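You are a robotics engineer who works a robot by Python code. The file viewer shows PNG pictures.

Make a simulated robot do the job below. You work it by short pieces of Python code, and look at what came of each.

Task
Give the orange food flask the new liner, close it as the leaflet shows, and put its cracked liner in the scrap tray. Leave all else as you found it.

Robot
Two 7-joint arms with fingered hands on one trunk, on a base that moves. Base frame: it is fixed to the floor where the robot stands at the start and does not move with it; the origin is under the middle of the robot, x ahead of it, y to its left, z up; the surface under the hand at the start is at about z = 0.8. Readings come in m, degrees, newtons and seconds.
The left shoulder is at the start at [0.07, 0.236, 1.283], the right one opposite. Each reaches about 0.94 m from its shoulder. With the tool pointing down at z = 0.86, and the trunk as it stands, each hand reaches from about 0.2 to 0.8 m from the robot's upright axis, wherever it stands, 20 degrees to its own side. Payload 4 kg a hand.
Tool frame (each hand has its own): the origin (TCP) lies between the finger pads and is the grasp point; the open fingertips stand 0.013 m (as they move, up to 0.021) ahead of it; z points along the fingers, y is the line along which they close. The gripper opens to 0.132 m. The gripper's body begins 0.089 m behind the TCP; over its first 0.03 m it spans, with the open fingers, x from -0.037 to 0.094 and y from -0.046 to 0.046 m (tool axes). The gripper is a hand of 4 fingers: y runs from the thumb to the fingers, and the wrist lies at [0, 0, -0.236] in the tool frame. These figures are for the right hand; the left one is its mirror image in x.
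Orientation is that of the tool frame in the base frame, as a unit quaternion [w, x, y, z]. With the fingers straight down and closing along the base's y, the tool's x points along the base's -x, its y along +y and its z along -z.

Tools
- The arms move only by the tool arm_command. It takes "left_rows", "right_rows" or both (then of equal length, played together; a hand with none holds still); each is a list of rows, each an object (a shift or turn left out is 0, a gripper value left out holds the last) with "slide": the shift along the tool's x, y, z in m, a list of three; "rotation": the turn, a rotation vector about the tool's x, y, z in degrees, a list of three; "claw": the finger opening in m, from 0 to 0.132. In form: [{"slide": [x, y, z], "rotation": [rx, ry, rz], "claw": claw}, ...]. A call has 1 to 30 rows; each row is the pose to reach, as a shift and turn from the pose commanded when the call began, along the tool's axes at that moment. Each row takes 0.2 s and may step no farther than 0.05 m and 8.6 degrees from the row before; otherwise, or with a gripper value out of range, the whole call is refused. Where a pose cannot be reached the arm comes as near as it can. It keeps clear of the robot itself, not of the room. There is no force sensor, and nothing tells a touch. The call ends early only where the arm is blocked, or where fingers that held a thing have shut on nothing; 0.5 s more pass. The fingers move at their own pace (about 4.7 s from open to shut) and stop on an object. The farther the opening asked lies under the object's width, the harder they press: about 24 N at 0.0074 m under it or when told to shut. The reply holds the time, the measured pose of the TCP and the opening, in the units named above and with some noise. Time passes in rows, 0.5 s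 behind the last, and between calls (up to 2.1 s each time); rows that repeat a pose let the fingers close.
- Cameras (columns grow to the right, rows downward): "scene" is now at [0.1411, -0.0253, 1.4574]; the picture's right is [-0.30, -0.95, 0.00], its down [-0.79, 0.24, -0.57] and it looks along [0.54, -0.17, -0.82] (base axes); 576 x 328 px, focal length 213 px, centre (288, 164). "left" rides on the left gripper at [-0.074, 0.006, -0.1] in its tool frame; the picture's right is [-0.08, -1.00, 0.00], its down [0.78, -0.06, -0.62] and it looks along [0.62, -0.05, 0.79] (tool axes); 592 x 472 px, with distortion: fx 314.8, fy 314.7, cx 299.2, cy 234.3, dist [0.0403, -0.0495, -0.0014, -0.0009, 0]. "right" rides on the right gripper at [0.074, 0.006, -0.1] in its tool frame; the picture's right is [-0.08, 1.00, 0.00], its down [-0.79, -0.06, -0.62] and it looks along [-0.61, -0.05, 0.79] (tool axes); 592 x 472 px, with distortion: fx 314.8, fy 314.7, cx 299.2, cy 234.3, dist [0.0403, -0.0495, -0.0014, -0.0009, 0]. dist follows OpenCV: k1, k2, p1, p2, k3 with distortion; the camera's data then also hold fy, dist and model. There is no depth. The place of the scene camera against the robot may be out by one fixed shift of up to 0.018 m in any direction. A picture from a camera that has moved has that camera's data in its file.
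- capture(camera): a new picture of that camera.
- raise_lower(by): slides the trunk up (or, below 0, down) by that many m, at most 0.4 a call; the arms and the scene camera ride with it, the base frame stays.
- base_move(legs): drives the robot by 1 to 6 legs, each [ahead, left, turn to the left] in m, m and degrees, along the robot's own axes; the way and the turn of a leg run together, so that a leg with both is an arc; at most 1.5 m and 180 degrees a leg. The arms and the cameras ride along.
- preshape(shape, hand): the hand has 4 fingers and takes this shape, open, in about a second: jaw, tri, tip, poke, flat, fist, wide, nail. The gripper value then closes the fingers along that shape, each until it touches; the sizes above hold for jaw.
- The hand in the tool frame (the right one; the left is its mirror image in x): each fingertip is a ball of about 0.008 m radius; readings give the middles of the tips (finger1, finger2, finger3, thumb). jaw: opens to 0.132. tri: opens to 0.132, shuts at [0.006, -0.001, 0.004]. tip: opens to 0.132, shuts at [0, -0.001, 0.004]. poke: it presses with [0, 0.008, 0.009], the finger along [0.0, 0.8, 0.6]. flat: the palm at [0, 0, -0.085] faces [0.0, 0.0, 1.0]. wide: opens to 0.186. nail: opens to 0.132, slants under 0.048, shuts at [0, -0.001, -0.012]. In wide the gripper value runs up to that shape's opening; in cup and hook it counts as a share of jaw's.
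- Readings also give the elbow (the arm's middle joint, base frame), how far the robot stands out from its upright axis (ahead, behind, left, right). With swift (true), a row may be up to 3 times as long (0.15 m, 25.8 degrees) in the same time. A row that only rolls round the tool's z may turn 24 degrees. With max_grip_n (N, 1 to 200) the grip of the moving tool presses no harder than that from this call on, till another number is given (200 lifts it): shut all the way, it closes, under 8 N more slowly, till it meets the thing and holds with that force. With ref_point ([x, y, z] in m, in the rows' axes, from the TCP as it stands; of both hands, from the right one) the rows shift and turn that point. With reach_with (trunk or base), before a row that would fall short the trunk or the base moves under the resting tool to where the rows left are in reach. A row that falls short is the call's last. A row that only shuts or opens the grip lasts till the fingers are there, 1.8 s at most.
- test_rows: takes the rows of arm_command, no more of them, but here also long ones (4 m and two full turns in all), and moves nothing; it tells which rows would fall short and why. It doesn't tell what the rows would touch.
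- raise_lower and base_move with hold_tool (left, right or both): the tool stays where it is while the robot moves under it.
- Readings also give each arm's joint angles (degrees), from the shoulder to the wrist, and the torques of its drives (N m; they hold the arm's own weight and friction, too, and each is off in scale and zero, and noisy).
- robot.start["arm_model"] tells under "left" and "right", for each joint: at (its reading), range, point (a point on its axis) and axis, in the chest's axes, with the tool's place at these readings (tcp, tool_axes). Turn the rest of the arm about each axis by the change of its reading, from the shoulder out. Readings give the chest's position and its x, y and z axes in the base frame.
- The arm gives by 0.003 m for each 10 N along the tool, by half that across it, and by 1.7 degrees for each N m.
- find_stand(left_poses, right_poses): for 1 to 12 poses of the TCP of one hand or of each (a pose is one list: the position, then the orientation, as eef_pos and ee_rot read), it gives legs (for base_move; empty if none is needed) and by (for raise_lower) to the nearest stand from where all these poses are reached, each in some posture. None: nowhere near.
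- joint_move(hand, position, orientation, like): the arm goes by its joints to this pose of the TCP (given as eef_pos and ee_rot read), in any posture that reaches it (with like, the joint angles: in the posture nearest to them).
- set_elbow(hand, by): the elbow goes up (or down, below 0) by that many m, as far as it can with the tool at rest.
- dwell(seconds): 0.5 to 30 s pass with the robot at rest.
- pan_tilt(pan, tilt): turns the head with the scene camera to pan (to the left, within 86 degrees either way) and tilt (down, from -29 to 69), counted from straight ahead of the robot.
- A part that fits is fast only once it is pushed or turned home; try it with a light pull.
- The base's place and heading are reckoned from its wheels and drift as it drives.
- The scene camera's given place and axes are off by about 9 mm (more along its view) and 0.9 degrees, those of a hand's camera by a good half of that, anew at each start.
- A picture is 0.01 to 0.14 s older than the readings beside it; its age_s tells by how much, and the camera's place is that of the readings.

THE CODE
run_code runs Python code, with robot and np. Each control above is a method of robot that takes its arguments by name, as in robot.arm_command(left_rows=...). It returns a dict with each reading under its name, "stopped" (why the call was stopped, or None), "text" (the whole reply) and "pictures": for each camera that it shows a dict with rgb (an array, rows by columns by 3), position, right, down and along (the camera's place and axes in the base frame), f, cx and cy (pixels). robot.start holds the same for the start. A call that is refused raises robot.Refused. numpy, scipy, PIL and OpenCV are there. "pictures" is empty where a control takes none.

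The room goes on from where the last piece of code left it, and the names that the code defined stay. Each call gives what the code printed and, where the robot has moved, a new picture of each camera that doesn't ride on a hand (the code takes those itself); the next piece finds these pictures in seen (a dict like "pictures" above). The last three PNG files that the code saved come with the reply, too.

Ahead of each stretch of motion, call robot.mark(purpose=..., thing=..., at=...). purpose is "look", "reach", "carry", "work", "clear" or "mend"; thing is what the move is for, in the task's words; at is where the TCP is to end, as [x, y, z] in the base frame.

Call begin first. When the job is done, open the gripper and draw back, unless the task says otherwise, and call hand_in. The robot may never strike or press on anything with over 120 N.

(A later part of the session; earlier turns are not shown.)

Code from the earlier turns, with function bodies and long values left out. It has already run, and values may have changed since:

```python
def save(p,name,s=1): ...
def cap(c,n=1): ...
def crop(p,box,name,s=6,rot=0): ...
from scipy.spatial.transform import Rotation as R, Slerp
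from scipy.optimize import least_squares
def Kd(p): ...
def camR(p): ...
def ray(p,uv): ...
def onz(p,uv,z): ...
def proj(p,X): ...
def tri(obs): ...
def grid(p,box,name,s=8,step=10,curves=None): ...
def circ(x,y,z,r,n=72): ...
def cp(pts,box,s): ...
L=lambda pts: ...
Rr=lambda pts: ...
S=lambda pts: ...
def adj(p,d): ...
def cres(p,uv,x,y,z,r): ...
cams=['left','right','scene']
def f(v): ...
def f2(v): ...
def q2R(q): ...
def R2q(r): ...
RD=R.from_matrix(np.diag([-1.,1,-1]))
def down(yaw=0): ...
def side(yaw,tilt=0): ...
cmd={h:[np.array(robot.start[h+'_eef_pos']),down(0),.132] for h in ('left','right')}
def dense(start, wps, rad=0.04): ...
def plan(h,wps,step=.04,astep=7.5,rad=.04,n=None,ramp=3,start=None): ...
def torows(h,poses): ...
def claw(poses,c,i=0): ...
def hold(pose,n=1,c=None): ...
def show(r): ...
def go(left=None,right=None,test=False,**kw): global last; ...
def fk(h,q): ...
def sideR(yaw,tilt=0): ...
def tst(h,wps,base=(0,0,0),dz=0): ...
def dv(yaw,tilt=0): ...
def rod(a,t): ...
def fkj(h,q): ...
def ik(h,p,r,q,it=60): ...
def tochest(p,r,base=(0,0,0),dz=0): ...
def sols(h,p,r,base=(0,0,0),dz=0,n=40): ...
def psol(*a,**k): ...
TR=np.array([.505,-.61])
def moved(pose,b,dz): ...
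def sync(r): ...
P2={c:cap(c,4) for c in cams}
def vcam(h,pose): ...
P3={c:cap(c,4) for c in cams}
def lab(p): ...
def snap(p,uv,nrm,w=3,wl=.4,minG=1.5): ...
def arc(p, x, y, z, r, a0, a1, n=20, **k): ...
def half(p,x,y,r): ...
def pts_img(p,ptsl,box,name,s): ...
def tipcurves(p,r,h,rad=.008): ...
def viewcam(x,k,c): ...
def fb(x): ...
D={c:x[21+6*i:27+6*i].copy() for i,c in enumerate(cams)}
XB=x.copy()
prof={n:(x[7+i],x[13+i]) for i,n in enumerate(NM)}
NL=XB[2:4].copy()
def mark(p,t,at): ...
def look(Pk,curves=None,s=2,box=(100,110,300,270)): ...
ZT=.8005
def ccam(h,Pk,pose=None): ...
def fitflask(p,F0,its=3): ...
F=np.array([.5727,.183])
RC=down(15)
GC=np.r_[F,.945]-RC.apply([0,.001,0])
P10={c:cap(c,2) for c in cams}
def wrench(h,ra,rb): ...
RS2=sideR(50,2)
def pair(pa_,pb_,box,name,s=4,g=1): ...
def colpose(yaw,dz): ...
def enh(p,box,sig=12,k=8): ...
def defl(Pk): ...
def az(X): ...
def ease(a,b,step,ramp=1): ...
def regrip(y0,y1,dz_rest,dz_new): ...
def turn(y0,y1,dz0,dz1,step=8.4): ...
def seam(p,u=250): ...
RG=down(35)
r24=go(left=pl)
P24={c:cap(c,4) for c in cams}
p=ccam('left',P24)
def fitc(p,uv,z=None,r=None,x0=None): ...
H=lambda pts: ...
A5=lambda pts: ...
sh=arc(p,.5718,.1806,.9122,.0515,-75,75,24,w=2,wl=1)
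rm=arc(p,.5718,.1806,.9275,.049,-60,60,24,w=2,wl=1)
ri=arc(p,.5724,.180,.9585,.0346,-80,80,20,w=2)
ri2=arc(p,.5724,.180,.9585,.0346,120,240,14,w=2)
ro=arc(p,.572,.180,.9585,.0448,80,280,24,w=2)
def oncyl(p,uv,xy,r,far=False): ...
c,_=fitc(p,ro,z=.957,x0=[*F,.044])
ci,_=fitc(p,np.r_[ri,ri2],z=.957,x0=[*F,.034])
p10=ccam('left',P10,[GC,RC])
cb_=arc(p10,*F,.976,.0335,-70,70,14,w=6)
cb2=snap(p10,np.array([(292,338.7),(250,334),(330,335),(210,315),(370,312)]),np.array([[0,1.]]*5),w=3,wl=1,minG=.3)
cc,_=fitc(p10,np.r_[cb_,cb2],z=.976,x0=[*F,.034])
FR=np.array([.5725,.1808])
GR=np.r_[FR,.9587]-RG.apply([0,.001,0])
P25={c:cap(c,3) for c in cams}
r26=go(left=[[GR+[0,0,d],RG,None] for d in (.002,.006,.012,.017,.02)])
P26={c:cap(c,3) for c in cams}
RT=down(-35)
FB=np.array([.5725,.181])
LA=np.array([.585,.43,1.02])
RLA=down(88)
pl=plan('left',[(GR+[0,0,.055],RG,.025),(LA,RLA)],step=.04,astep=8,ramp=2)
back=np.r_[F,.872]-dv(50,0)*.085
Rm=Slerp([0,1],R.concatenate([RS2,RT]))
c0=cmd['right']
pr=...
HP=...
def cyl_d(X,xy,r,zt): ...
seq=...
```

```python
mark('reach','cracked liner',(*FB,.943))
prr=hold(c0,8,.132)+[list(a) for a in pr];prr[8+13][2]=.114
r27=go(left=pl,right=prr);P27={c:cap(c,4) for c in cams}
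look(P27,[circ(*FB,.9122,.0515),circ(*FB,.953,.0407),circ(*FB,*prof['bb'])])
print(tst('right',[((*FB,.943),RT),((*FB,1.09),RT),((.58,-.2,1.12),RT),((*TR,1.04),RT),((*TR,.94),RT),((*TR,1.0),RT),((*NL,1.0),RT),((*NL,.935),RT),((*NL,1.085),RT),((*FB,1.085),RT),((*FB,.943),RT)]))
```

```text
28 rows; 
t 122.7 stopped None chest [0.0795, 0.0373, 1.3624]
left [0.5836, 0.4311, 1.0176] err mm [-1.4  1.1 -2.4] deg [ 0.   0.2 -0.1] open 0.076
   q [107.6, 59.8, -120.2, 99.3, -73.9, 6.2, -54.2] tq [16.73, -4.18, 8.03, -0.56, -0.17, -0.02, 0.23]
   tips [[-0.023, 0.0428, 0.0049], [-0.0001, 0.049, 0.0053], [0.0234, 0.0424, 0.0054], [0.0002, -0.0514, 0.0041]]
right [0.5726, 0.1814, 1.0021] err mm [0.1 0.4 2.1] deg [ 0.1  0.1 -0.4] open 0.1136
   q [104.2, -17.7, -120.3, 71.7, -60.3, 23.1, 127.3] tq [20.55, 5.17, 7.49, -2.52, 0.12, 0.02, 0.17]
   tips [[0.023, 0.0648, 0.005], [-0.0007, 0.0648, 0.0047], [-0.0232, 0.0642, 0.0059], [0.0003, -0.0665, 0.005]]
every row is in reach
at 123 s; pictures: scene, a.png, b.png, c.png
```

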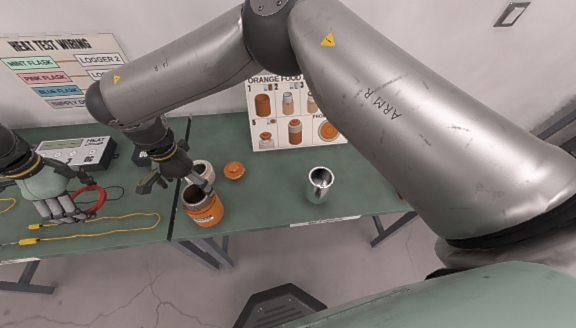

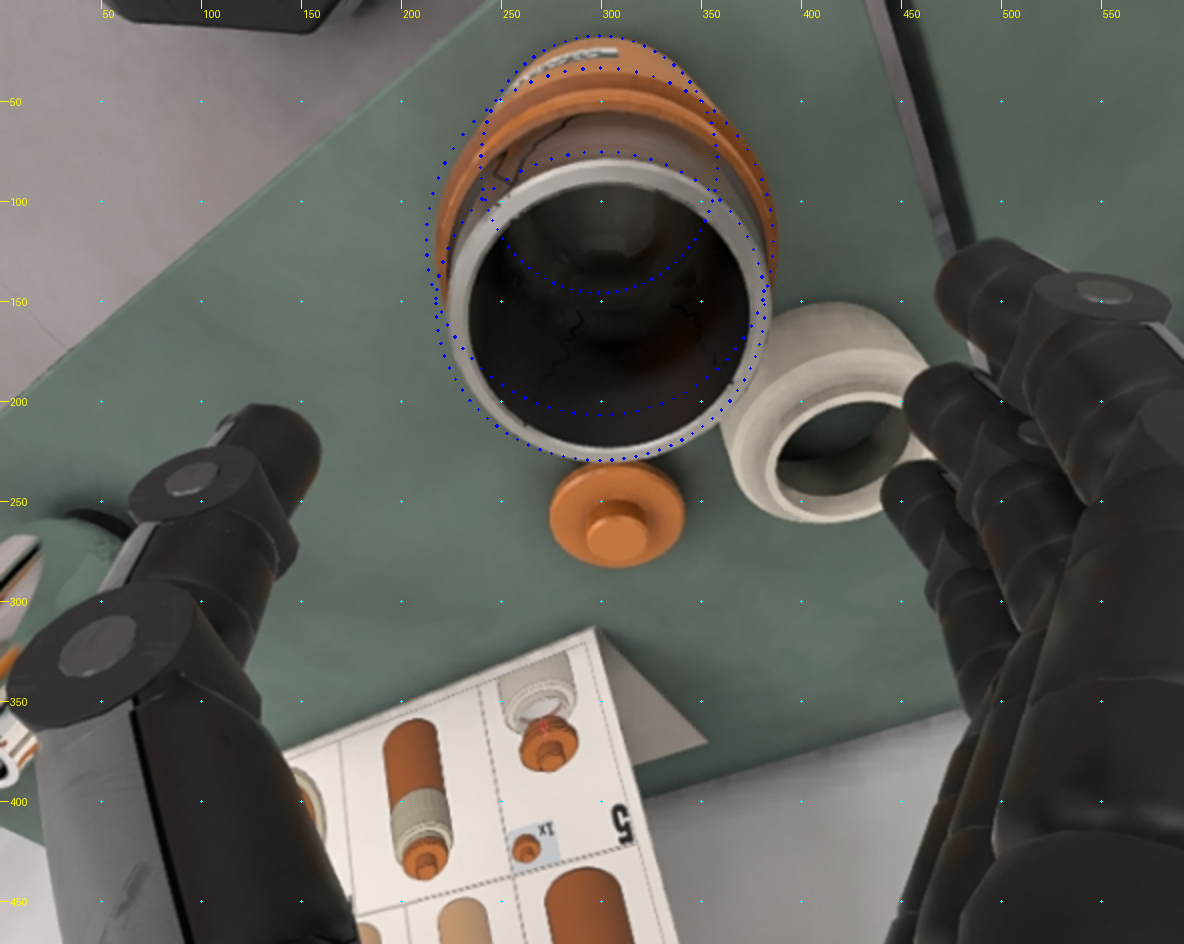

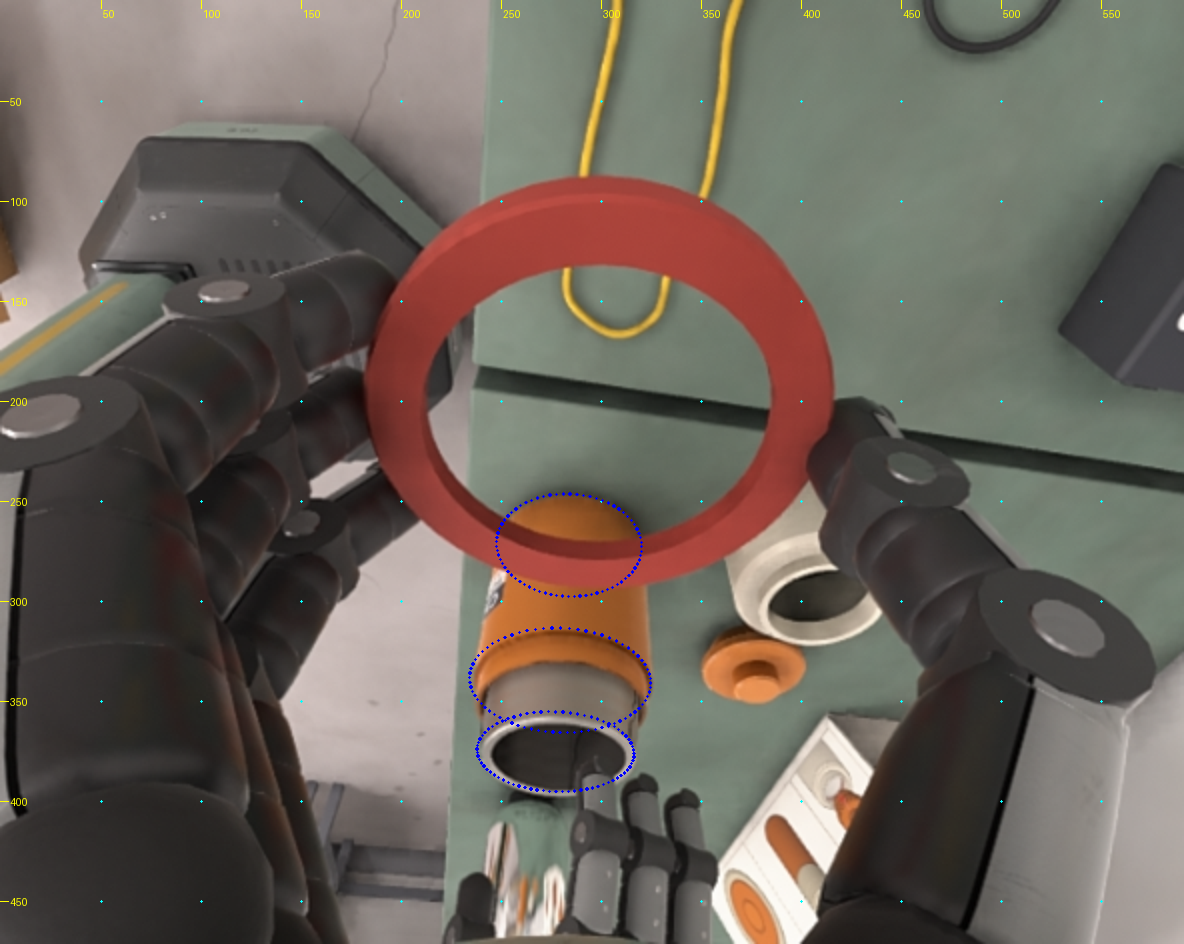

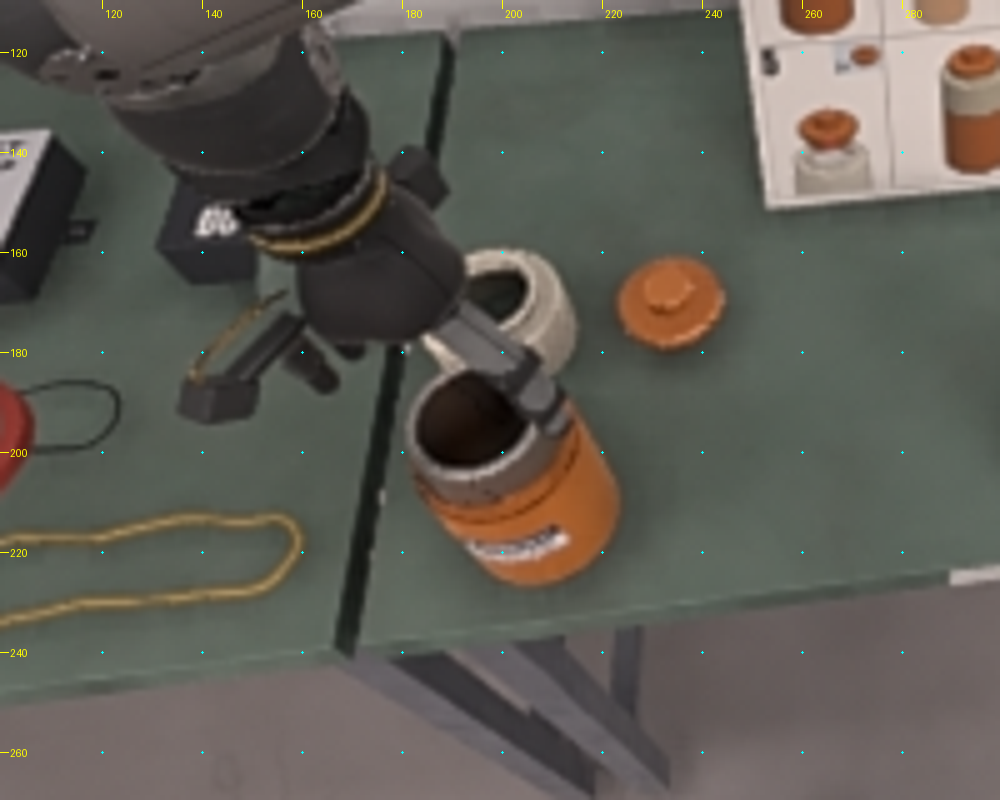

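```python
def rimfit(p,x0,ri=.0354,ro=.0405,w0=6):
    c=np.array(x0,float)
    for w in (w0,2.5,2):
        uv=arc(p,*c[:3],ri,0,352,45,w=w,wl=1)
        c,e=fitc(p,uv,r=ri,x0=c[:3])
    return c,e,uv
p=ccam('right',P27)
ri=H([(610,183),(550,197),(497,240),(470,310),(485,380),(535,428),(610,448),(680,432),(735,380),(751,315),(728,245),(675,200)])
ro=H([(610,159),(535,178),(478,228),(448,315),(465,385),(525,440),(610,462),(690,445),(750,392),(772,315),(745,230),(685,178)])
for z in (.949,.951,.953):print(fitc(p,ri,z=z,x0=[*FB,.035]),fitc(p,ro,z=z,x0=[*FB,.04]))
print('body',fitc(p,arc(p,*FB,*prof['bb'],-45,45,14,w=3,wl=.1),z=prof['bb'][0],x0=[*F,.05]))
sh=arc(p,.5735,.181,.910,.0512,-75,75,24,w=2.5,wl=1);print('shoulder',fitc(p,sh,z=.9105,x0=[*F,.05]))
pL=adj(P27['left'],D['left']);uvL=arc(pL,.5725,.18,.9535,.0405,0,350,36,w=2,wl=1);print('left',fitc(pL,uvL,r=.0405,x0=[*FB,.95]),fitc(pL,uvL,z=.953,x0=[*FB,.04]))
defl(P27)
sc=adj(P2['scene'],D['scene']);grid(sc,(375,140,470,210),'a.png',12)
sc0=viewcam(XB,0,'scene')
print('tray bottom',onz(sc0,[(374,141),(391,174.3),(443,169),(424,136)],ZT).round(3))
print(tri([(sc0,(454.5,159)),(viewcam(XB,3,'right'),(2.5,286))]),tri([(sc0,(398,165)),(viewcam(XB,3,'right'),(44,228))]))
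```

```text
(array([0.5751, 0.1804, 0.949 , 0.0359]), np.float64(0.34)) (array([0.5752, 0.1802, 0.949 , 0.041 ]), np.float64(0.65))
(array([0.5743, 0.181 , 0.951 , 0.0354]), np.float64(0.34)) (array([0.5744, 0.1808, 0.951 , 0.0405]), np.float64(0.65))
(array([0.5735, 0.1816, 0.953 , 0.0349]), np.float64(0.34)) (array([0.5737, 0.1814, 0.953 , 0.0399]), np.float64(0.65))
body (array([0.5735, 0.1802, 0.804 , 0.0519]), np.float64(0.1))
shoulder (array([0.5733, 0.1812, 0.9105, 0.051 ]), np.float64(0.08))
left (array([0.5738, 0.1783, 0.9537, 0.0405]), np.float64(0.16)) (array([0.5738, 0.1768, 0.953 , 0.0407]), np.float64(0.16))
left cam defl [-0.23  0.1  -0.23] [-0.8  0.9 -1.5]
right cam defl [ 0.11 -0.05 -0.35] [1.  1.  1.5]
tray bottom [[ 0.593 -0.539  0.8  ]
 [ 0.432 -0.519  0.8  ]
 [ 0.401 -0.722  0.8  ]
 [ 0.563 -0.758  0.8  ]]
(array([ 0.40718525, -0.74101129,  0.850242  ]), [array([ 0.3, -0.3]), array([ 0.2, -0.7])]) (array([ 0.43514455, -0.52279263,  0.85507645]), [array([ 0.1, -0.1]), array([ 0.1, -0.3])])
at 123 s; pictures: a.png
```

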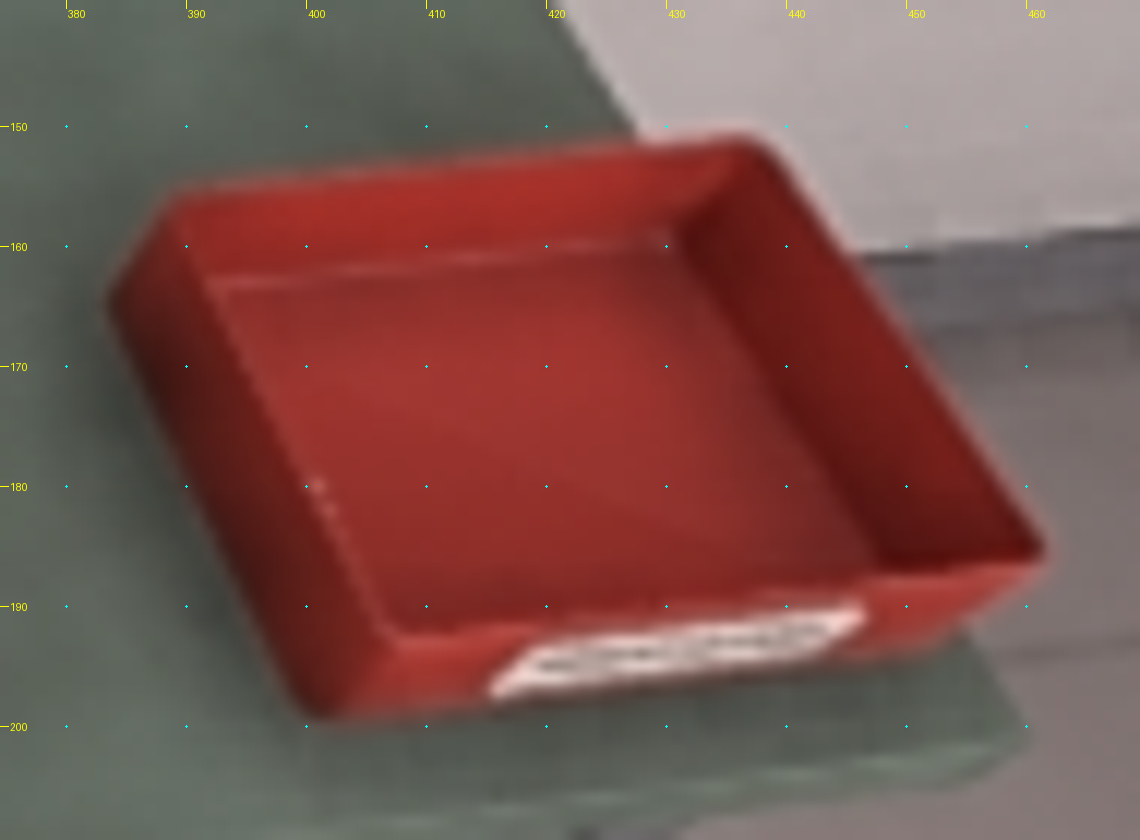

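```python
cmd['right'][0]=cmd['right'][0]+np.array([0,0,.0015])
FO=np.array([.574,.181]);GO=np.r_[FO,.9445]-RT.apply([0,.001,0])
mark('reach','cracked liner',GO)
pr=plan('right',[(GO+[0,0,.025],RT,.01),(GO,RT)],step=.022,ramp=1);pr+=hold(pr[-1],1)+hold(pr[-1],2,0.)
r28=go(right=pr,max_grip_n=14);P28={c:cap(c,3) for c in cams}
mark('carry','cracked liner',(*TR,.94))
r29=go(right=[[GO+[0,0,d],RT,None] for d in (.003,.009,.017,.024,.028)]);P29={c:cap(c,3) for c in cams}
print(wrench('right',[r27],r29))
look(P29);pair(P28['right'],P29['right'],(150,0,450,320),'c.png',3)
```

```text
7 rows; 
t 126.4 stopped None chest [0.079, 0.0371, 1.3638]
left [0.5836, 0.431, 1.0176] err mm [-1.4  1.  -2.4] deg [ 0.   0.2 -0.1] open 0.0758
   q [107.6, 59.8, -120.2, 99.2, -73.9, 6.2, -54.2] tq [17.32, -4.41, 7.75, -0.65, -0.11, -0.08, 0.15]
   tips [[-0.023, 0.0428, 0.0049], [-0.0001, 0.049, 0.0053], [0.0221, 0.0415, 0.0055], [0.0002, -0.0514, 0.0041]]
right [0.5718, 0.18, 0.944] err mm [-1.6 -0.2 -0.5] deg [ 0.   0.1 -0.4] open 0.0735
   q [94.0, -18.0, -119.3, 65.5, -63.0, 15.6, 121.7] tq [20.03, 1.42, 7.62, -1.87, -0.01, 0.12, 0.13]
   tips [[0.0231, 0.0409, 0.0045], [-0.0005, 0.0472, 0.0056], [-0.0235, 0.0408, 0.0049], [-0.0001, -0.0491, 0.0038]]
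5 rows; 
t 127.9 stopped None chest [0.0791, 0.0371, 1.3638]
left [0.5837, 0.4311, 1.0176] err mm [-1.3  1.1 -2.4] deg [ 0.   0.2 -0.1] open 0.0758
   q [107.6, 59.8, -120.2, 99.3, -73.9, 6.2, -54.2] tq [16.82, -4.85, 8.15, -0.59, -0.11, -0.02, 0.22]
   tips [[-0.023, 0.0428, 0.0049], [-0.0001, 0.049, 0.0053], [0.0221, 0.0415, 0.0055], [0.0002, -0.0514, 0.0041]]
right [0.5723, 0.1809, 0.9714] err mm [-1.1  0.7 -1.1] deg [ 0.1  0.1 -0.4] open 0.0731
   q [96.8, -17.0, -116.7, 67.6, -65.2, 16.5, 122.2] tq [21.69, 3.2, 8.66, -1.89, -0.06, -0.04, 0.1]
   tips [[0.0231, 0.0409, 0.0045], [-0.0005, 0.0472, 0.0056], [-0.0235, 0.0408, 0.0049], [-0.0001, -0.0491, 0.0038]]
(array([-0.9,  0. ,  2.8]), array([ 0.43,  0.05,  0.24, -0.1 ,  0.  , -0.  ,  0.  ]), array([ 1.14, -1.97,  1.17,  0.63, -0.18, -0.06, -0.07]))
at 128 s; pictures: scene, a.png, b.png, c.png
```

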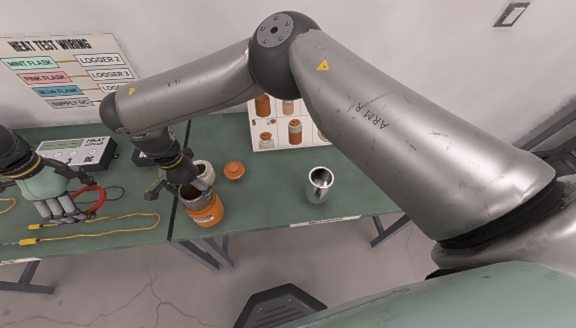

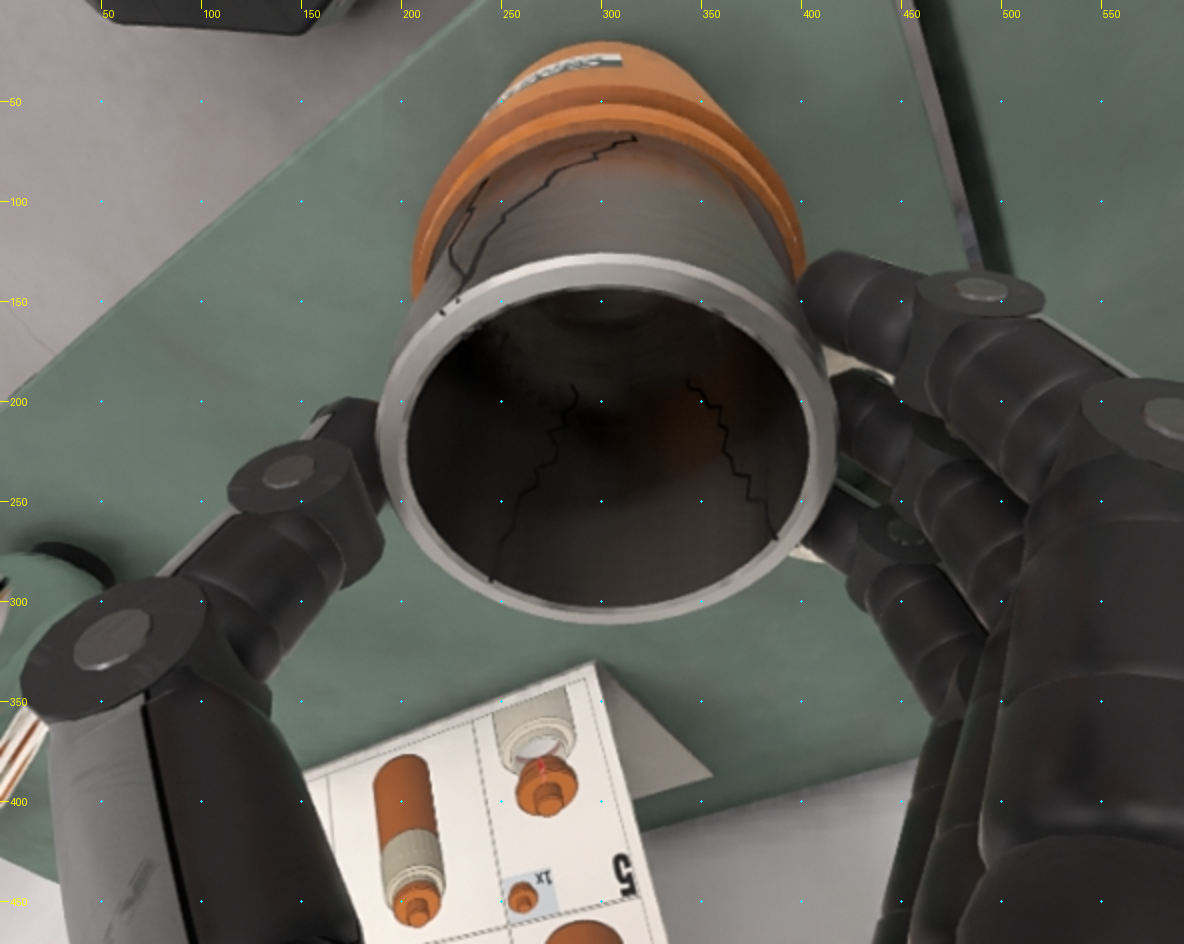

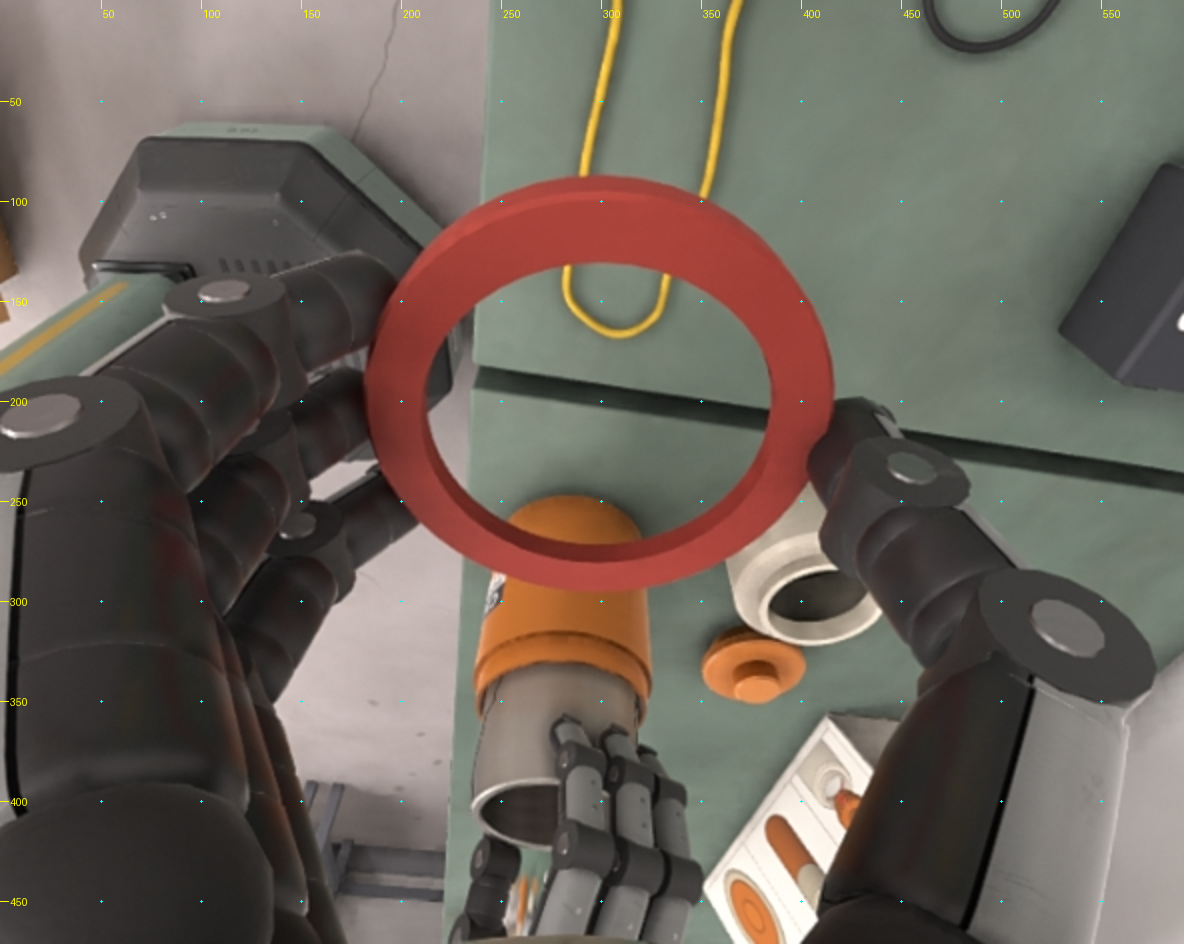

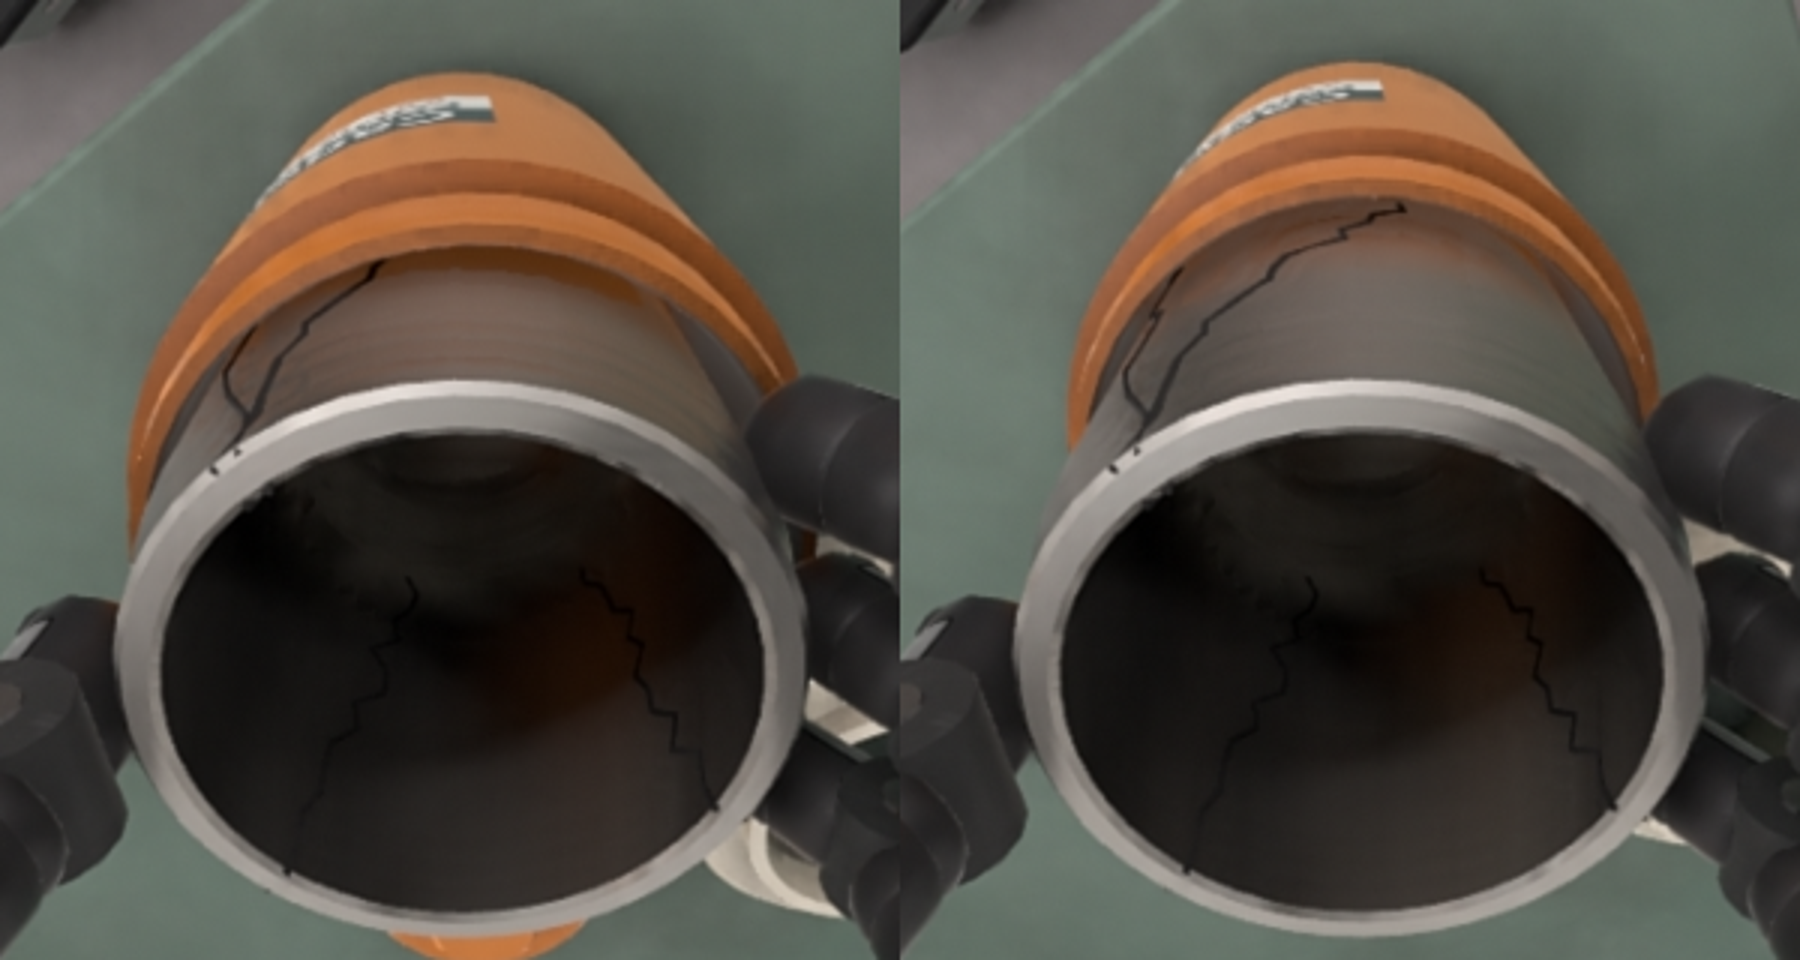

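```python
def tcam(h,Pk):
    # camera in a hand frame with z up (tool pointing down, yaw 0, TCP at origin)
    return ccam(h,Pk,[np.zeros(3),RD])
def tilted(p,a):
    q=dict(p);Rt=R.from_rotvec([a[3],a[4],0]).inv();q['position']=Rt.apply(p['position']-a[:3])
    for k in('right','down','along'):q[k]=Rt.apply(p[k])
    return q
def fit6(p,specs,a0,ws=(5,2.5,2)):
    a=np.array(a0,float)
    for w in ws:
        q=tilted(p,a);ob=[(z,r,arc(q,0,0,z,r,a0_,a1_,max(6,int((a1_-a0_)/8)),w=w,wl=wl)) for z,r,a0_,a1_,wl in specs]
        s=least_squares(lambda a:np.concatenate([cres(tilted(p,a),uv,0,0,z,r) for z,r,uv in ob if len(uv)]),a,loss='cauchy',f_scale=.5,x_scale=[.001]*3+[.02]*2);a=s.x
    return a,np.median(abs(s.fun))
def fmt(r): a,e=r;return 'mm %s deg %s res %.2f'%((a[:3]*1e3).round(1),np.degrees(a[3:]).round(1),e)
RING=[(0,.0343,-70,70,.4),(0,.0343,120,240,.6),(0,.0449,85,275,.2)]
for Pk in (P25,P26,P27,P28,P29):print(fmt(fit6(tcam('left',Pk),RING,[0,0,0,0,0])))
LIN=[(0,.0354,0,352,1.)]
for Pk in (P28,P29):print(fmt(fit6(tcam('right',Pk),LIN,[0,0.001,0.008,0,0])))
```

```text
mm [-0.4 -1.6 -1. ] deg [0.7 0.5] res 0.42
mm [-0.4 -1.7 -1.2] deg [ 0.6 -0.4] res 0.51
mm [-0.2 -1.7 -1.3] deg [ 0.6 -0.3] res 0.30
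mm [-0.1 -1.8 -1.1] deg [0.7 1.1] res 0.34
mm [-0.1 -1.8 -1.1] deg [0.8 1.1] res 0.37
mm [ 0.9 -0.2  9.9] deg [ 0.5 -0. ] res 0.08
mm [ 0.5 -0.4  9.6] deg [ 0.8 -0.9] res 0.21
at 128 s; pictures: none, as the robot has not moved
```

```python
TR=np.array([.502,-.628])
pr=[[GO+[0,0,d],RT,None] for d in (.036,.052,.072,.094,.116,.136)]
pr+=plan('right',[(GO+[0,0,.175],RT,.025),((.545,-.21,1.125),RT,.1),((*TR,1.085),RT,.06),((*TR,.975),RT)],step=.048,ramp=1,start=pr[-1])
t=go(right=pr,test=True)
if 'every row' in t['text']:
    r30=go(right=pr);P30={c:cap(c,3) for c in cams}
    print(fmt(fit6(tcam('right',P30),LIN,[0,0.001,0.008,0,0])));print(fmt(fit6(tcam('left',P30),RING,[0,0,0,0,0])))
    look(P30,box=(290,100,490,240))
```

```text
27 right hand would fall short: row 22, 23, 24 (row 22: joint 3, 5 at its end (1 is at the shoulder); short by 0.009 m and 0.0 degrees; another posture of the arm reaches the last pose; with reach_with the robot looks for a place from which the rows are in reach)
right fingertips at the last pose, as now bent (base frame): [[0.505, -0.581, 0.968], [0.528, -0.59, 0.968], [0.543, -0.608, 0.968], [0.473, -0.668, 0.969]]
at 128 s; pictures: scene
```

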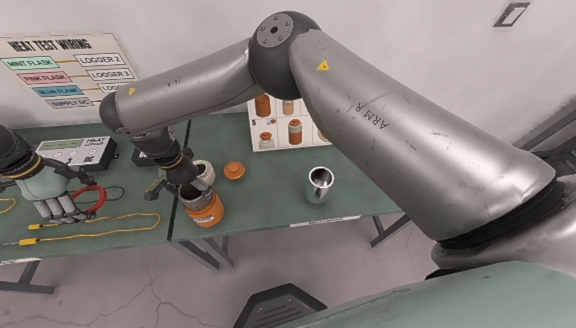

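```python
TR=np.array([.506,-.615])
pr=[[GO+[0,0,d],RT,None] for d in (.036,.052,.072,.094,.116,.136)]
pr+=plan('right',[(GO+[0,0,.175],RT,.025),((.56,-.23,1.13),RT,.1),((*TR,1.025),RT,.04),((*TR,.97),RT)],step=.048,ramp=1,start=pr[-1])
print([np.round(p_[0],3).tolist() for p_ in pr[5:]])
t=go(right=pr,test=True)
if 'every row' in t['text']:
    r30=go(right=pr);P30={c:cap(c,3) for c in cams}
    print(fmt(fit6(tcam('right',P30),LIN,[0,0.001,0.008,0,0])));print(fmt(fit6(tcam('left',P30),RING,[0,0,0,0,0])))
    look(P30,box=(290,100,490,240))
```

```text
[[0.573, 0.18, 1.08], [0.573, 0.18, 1.104], [0.572, 0.141, 1.121], [0.571, 0.094, 1.122], [0.569, 0.048, 1.123], [0.568, 0.001, 1.124], [0.566, -0.046, 1.125], [0.564, -0.093, 1.126], [0.563, -0.139, 1.128], [0.561, -0.186, 1.127], [0.557, -0.233, 1.122], [0.553, -0.279, 1.115], [0.547, -0.324, 1.104], [0.541, -0.368, 1.092], [0.534, -0.413, 1.08], [0.528, -0.458, 1.068], [0.522, -0.503, 1.056], [0.515, -0.547, 1.043], [0.509, -0.592, 1.03], [0.506, -0.615, 0.993], [0.506, -0.615, 0.97]]
26 every row is in reach
right fingertips at the last pose, as now bent (base frame): [[0.509, -0.568, 0.963], [0.532, -0.577, 0.963], [0.547, -0.595, 0.963], [0.477, -0.655, 0.964]]
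26 rows; 
t 134.3 stopped None chest [0.0785, 0.0326, 1.3628]
left [0.5822, 0.4301, 1.0184] err mm [-2.8  0.1 -1.6] deg [ 0.1  0.2 -0.1] open 0.0758
   q [107.5, 59.8, -120.2, 98.9, -73.8, 6.3, -54.5] tq [17.52, -4.07, 7.97, -0.69, -0.13, 0.01, 0.18]
   tips [[-0.023, 0.0428, 0.0049], [-0.0001, 0.049, 0.0053], [0.0221, 0.0415, 0.0055], [0.0002, -0.0514, 0.0041]]
right [0.5061, -0.616, 0.9692] err mm [ 0.1 -1.  -0.8] deg [0.  0.  0.1] open 0.073
   q [106.3, 78.0, -127.3, 73.0, -70.3, 9.3, 30.4] tq [11.83, -6.49, 9.67, -1.21, 0.08, 0.19, 0.05]
   tips [[0.0231, 0.0409, 0.0045], [-0.0005, 0.0472, 0.0056], [-0.0235, 0.0408, 0.0049], [-0.0001, -0.0491, 0.0038]]
mm [ 0.9 -0.3  9.7] deg [ 0.5 -0. ] res 0.08
mm [-0.  -1.8 -1.1] deg [0.8 1. ] res 0.28
at 134 s; pictures: scene, a.png, b.png, c.png
```

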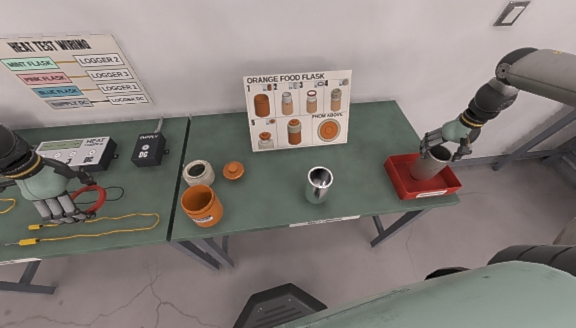

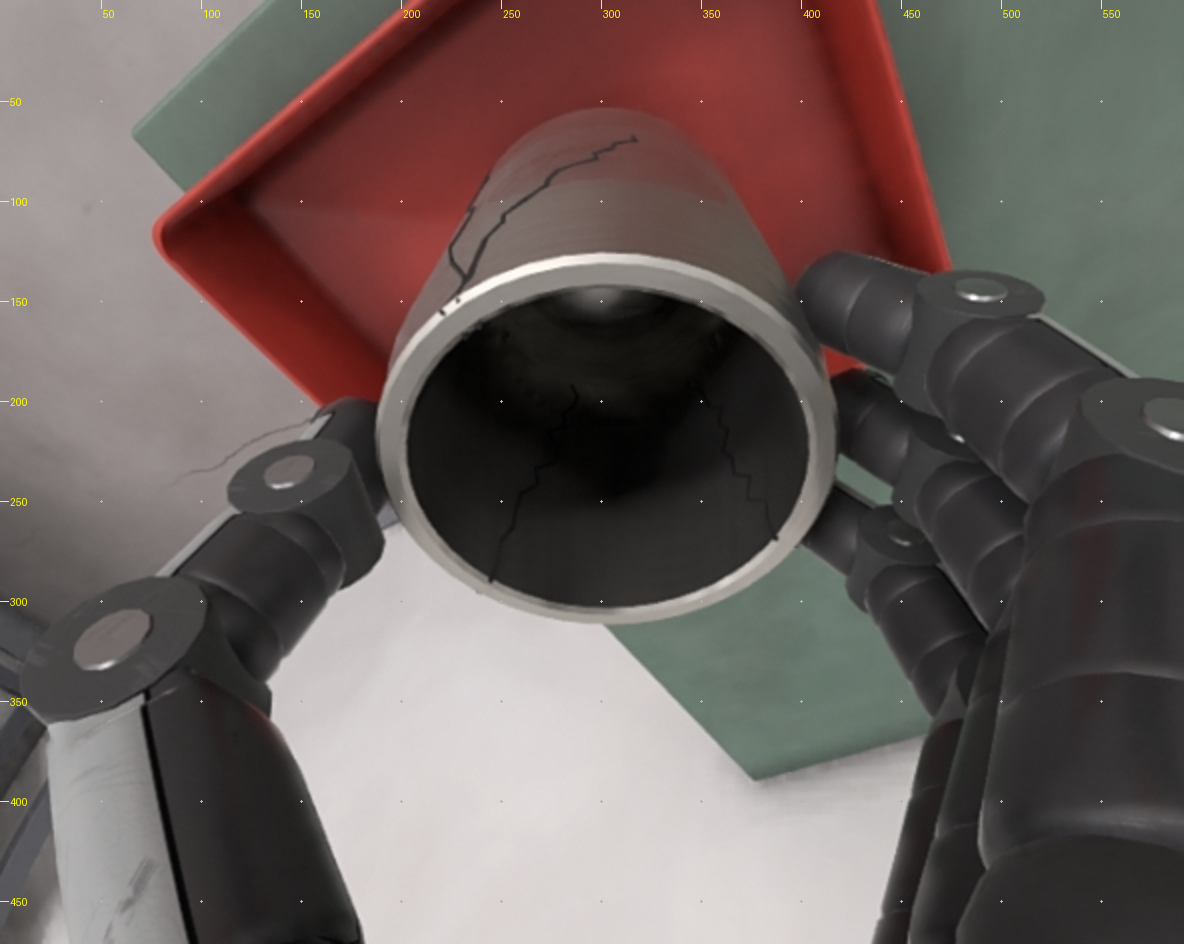

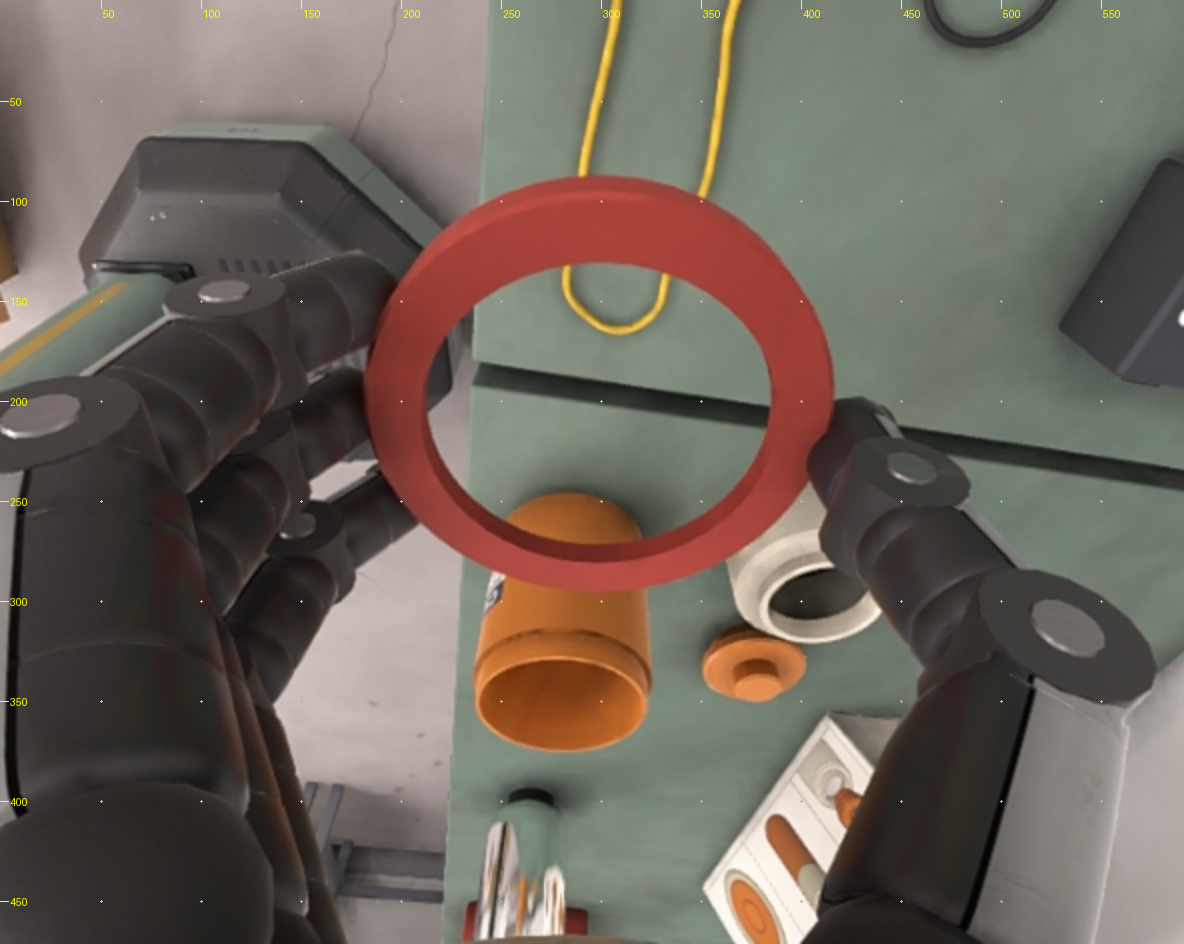

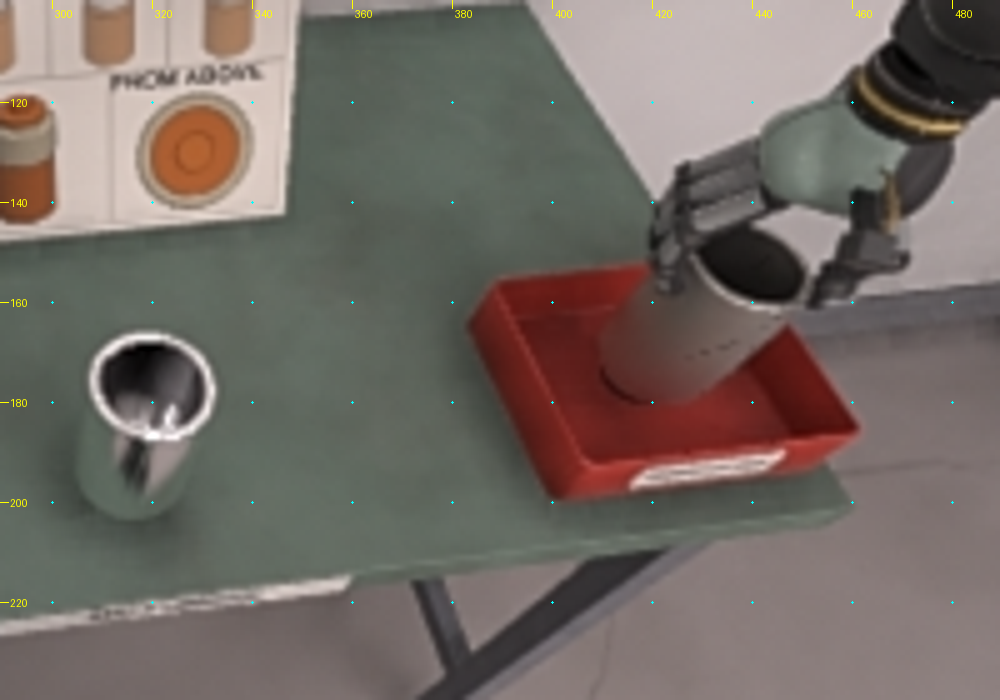

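```python
r31=go(right=[[np.r_[TR,z],RT,None] for z in (.963,.954,.947,.9425,.9398,.938)]);P31={c:cap(c,3) for c in cams}
print(wrench('right',[r30],r31));defl(P31)
print(fmt(fit6(tcam('right',P31),LIN,[0,0.001,0.008,0,0])))
look(P31,box=(290,100,490,240));pair(P30['right'],P31['right'],(150,0,450,320),'b.png',3)
```

```text
6 rows; 
t 135.8 stopped None chest [0.0785, 0.034, 1.3635]
left [0.584, 0.4311, 1.0169] err mm [-1.   1.1 -3.1] deg [ 0.   0.2 -0.1] open 0.0758
   q [107.4, 59.7, -120.2, 98.8, -73.7, 6.4, -54.6] tq [16.67, -4.51, 7.68, -0.8, -0.04, 0.02, 0.09]
   tips [[-0.023, 0.0428, 0.0049], [-0.0001, 0.049, 0.0053], [0.0221, 0.0415, 0.0055], [0.0002, -0.0514, 0.0041]]
right [0.5065, -0.6136, 0.9413] err mm [0.5 1.4 3.3] deg [-0.3 -0.   0.2] open 0.0733
   q [101.1, 76.4, -127.5, 71.7, -65.1, 10.4, 31.7] tq [7.29, -3.38, 5.53, -0.54, 0.33, 0.3, 0.1]
   tips [[0.0231, 0.0409, 0.0045], [-0.0005, 0.0472, 0.0056], [-0.0235, 0.0408, 0.0049], [-0.0001, -0.0491, 0.0038]]
(array([  0.4,  -0.4, -15.3]), array([ 0.36, -0.08,  0.25, -0.07,  0.  , -0.  ,  0.  ]), array([-4.54,  3.11, -4.14,  0.67,  0.25,  0.11,  0.05]))
left cam defl [-0.06  0.12 -0.34] [-1.8 -0.3 -1.1]
right cam defl [-0.2  -0.12  0.19] [2.3 0.  4.5]
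mm [ 0.9 -0.1 10.7] deg [0.  0.3] res 0.07
at 136 s; pictures: scene, a.png, c.png, b.png
```

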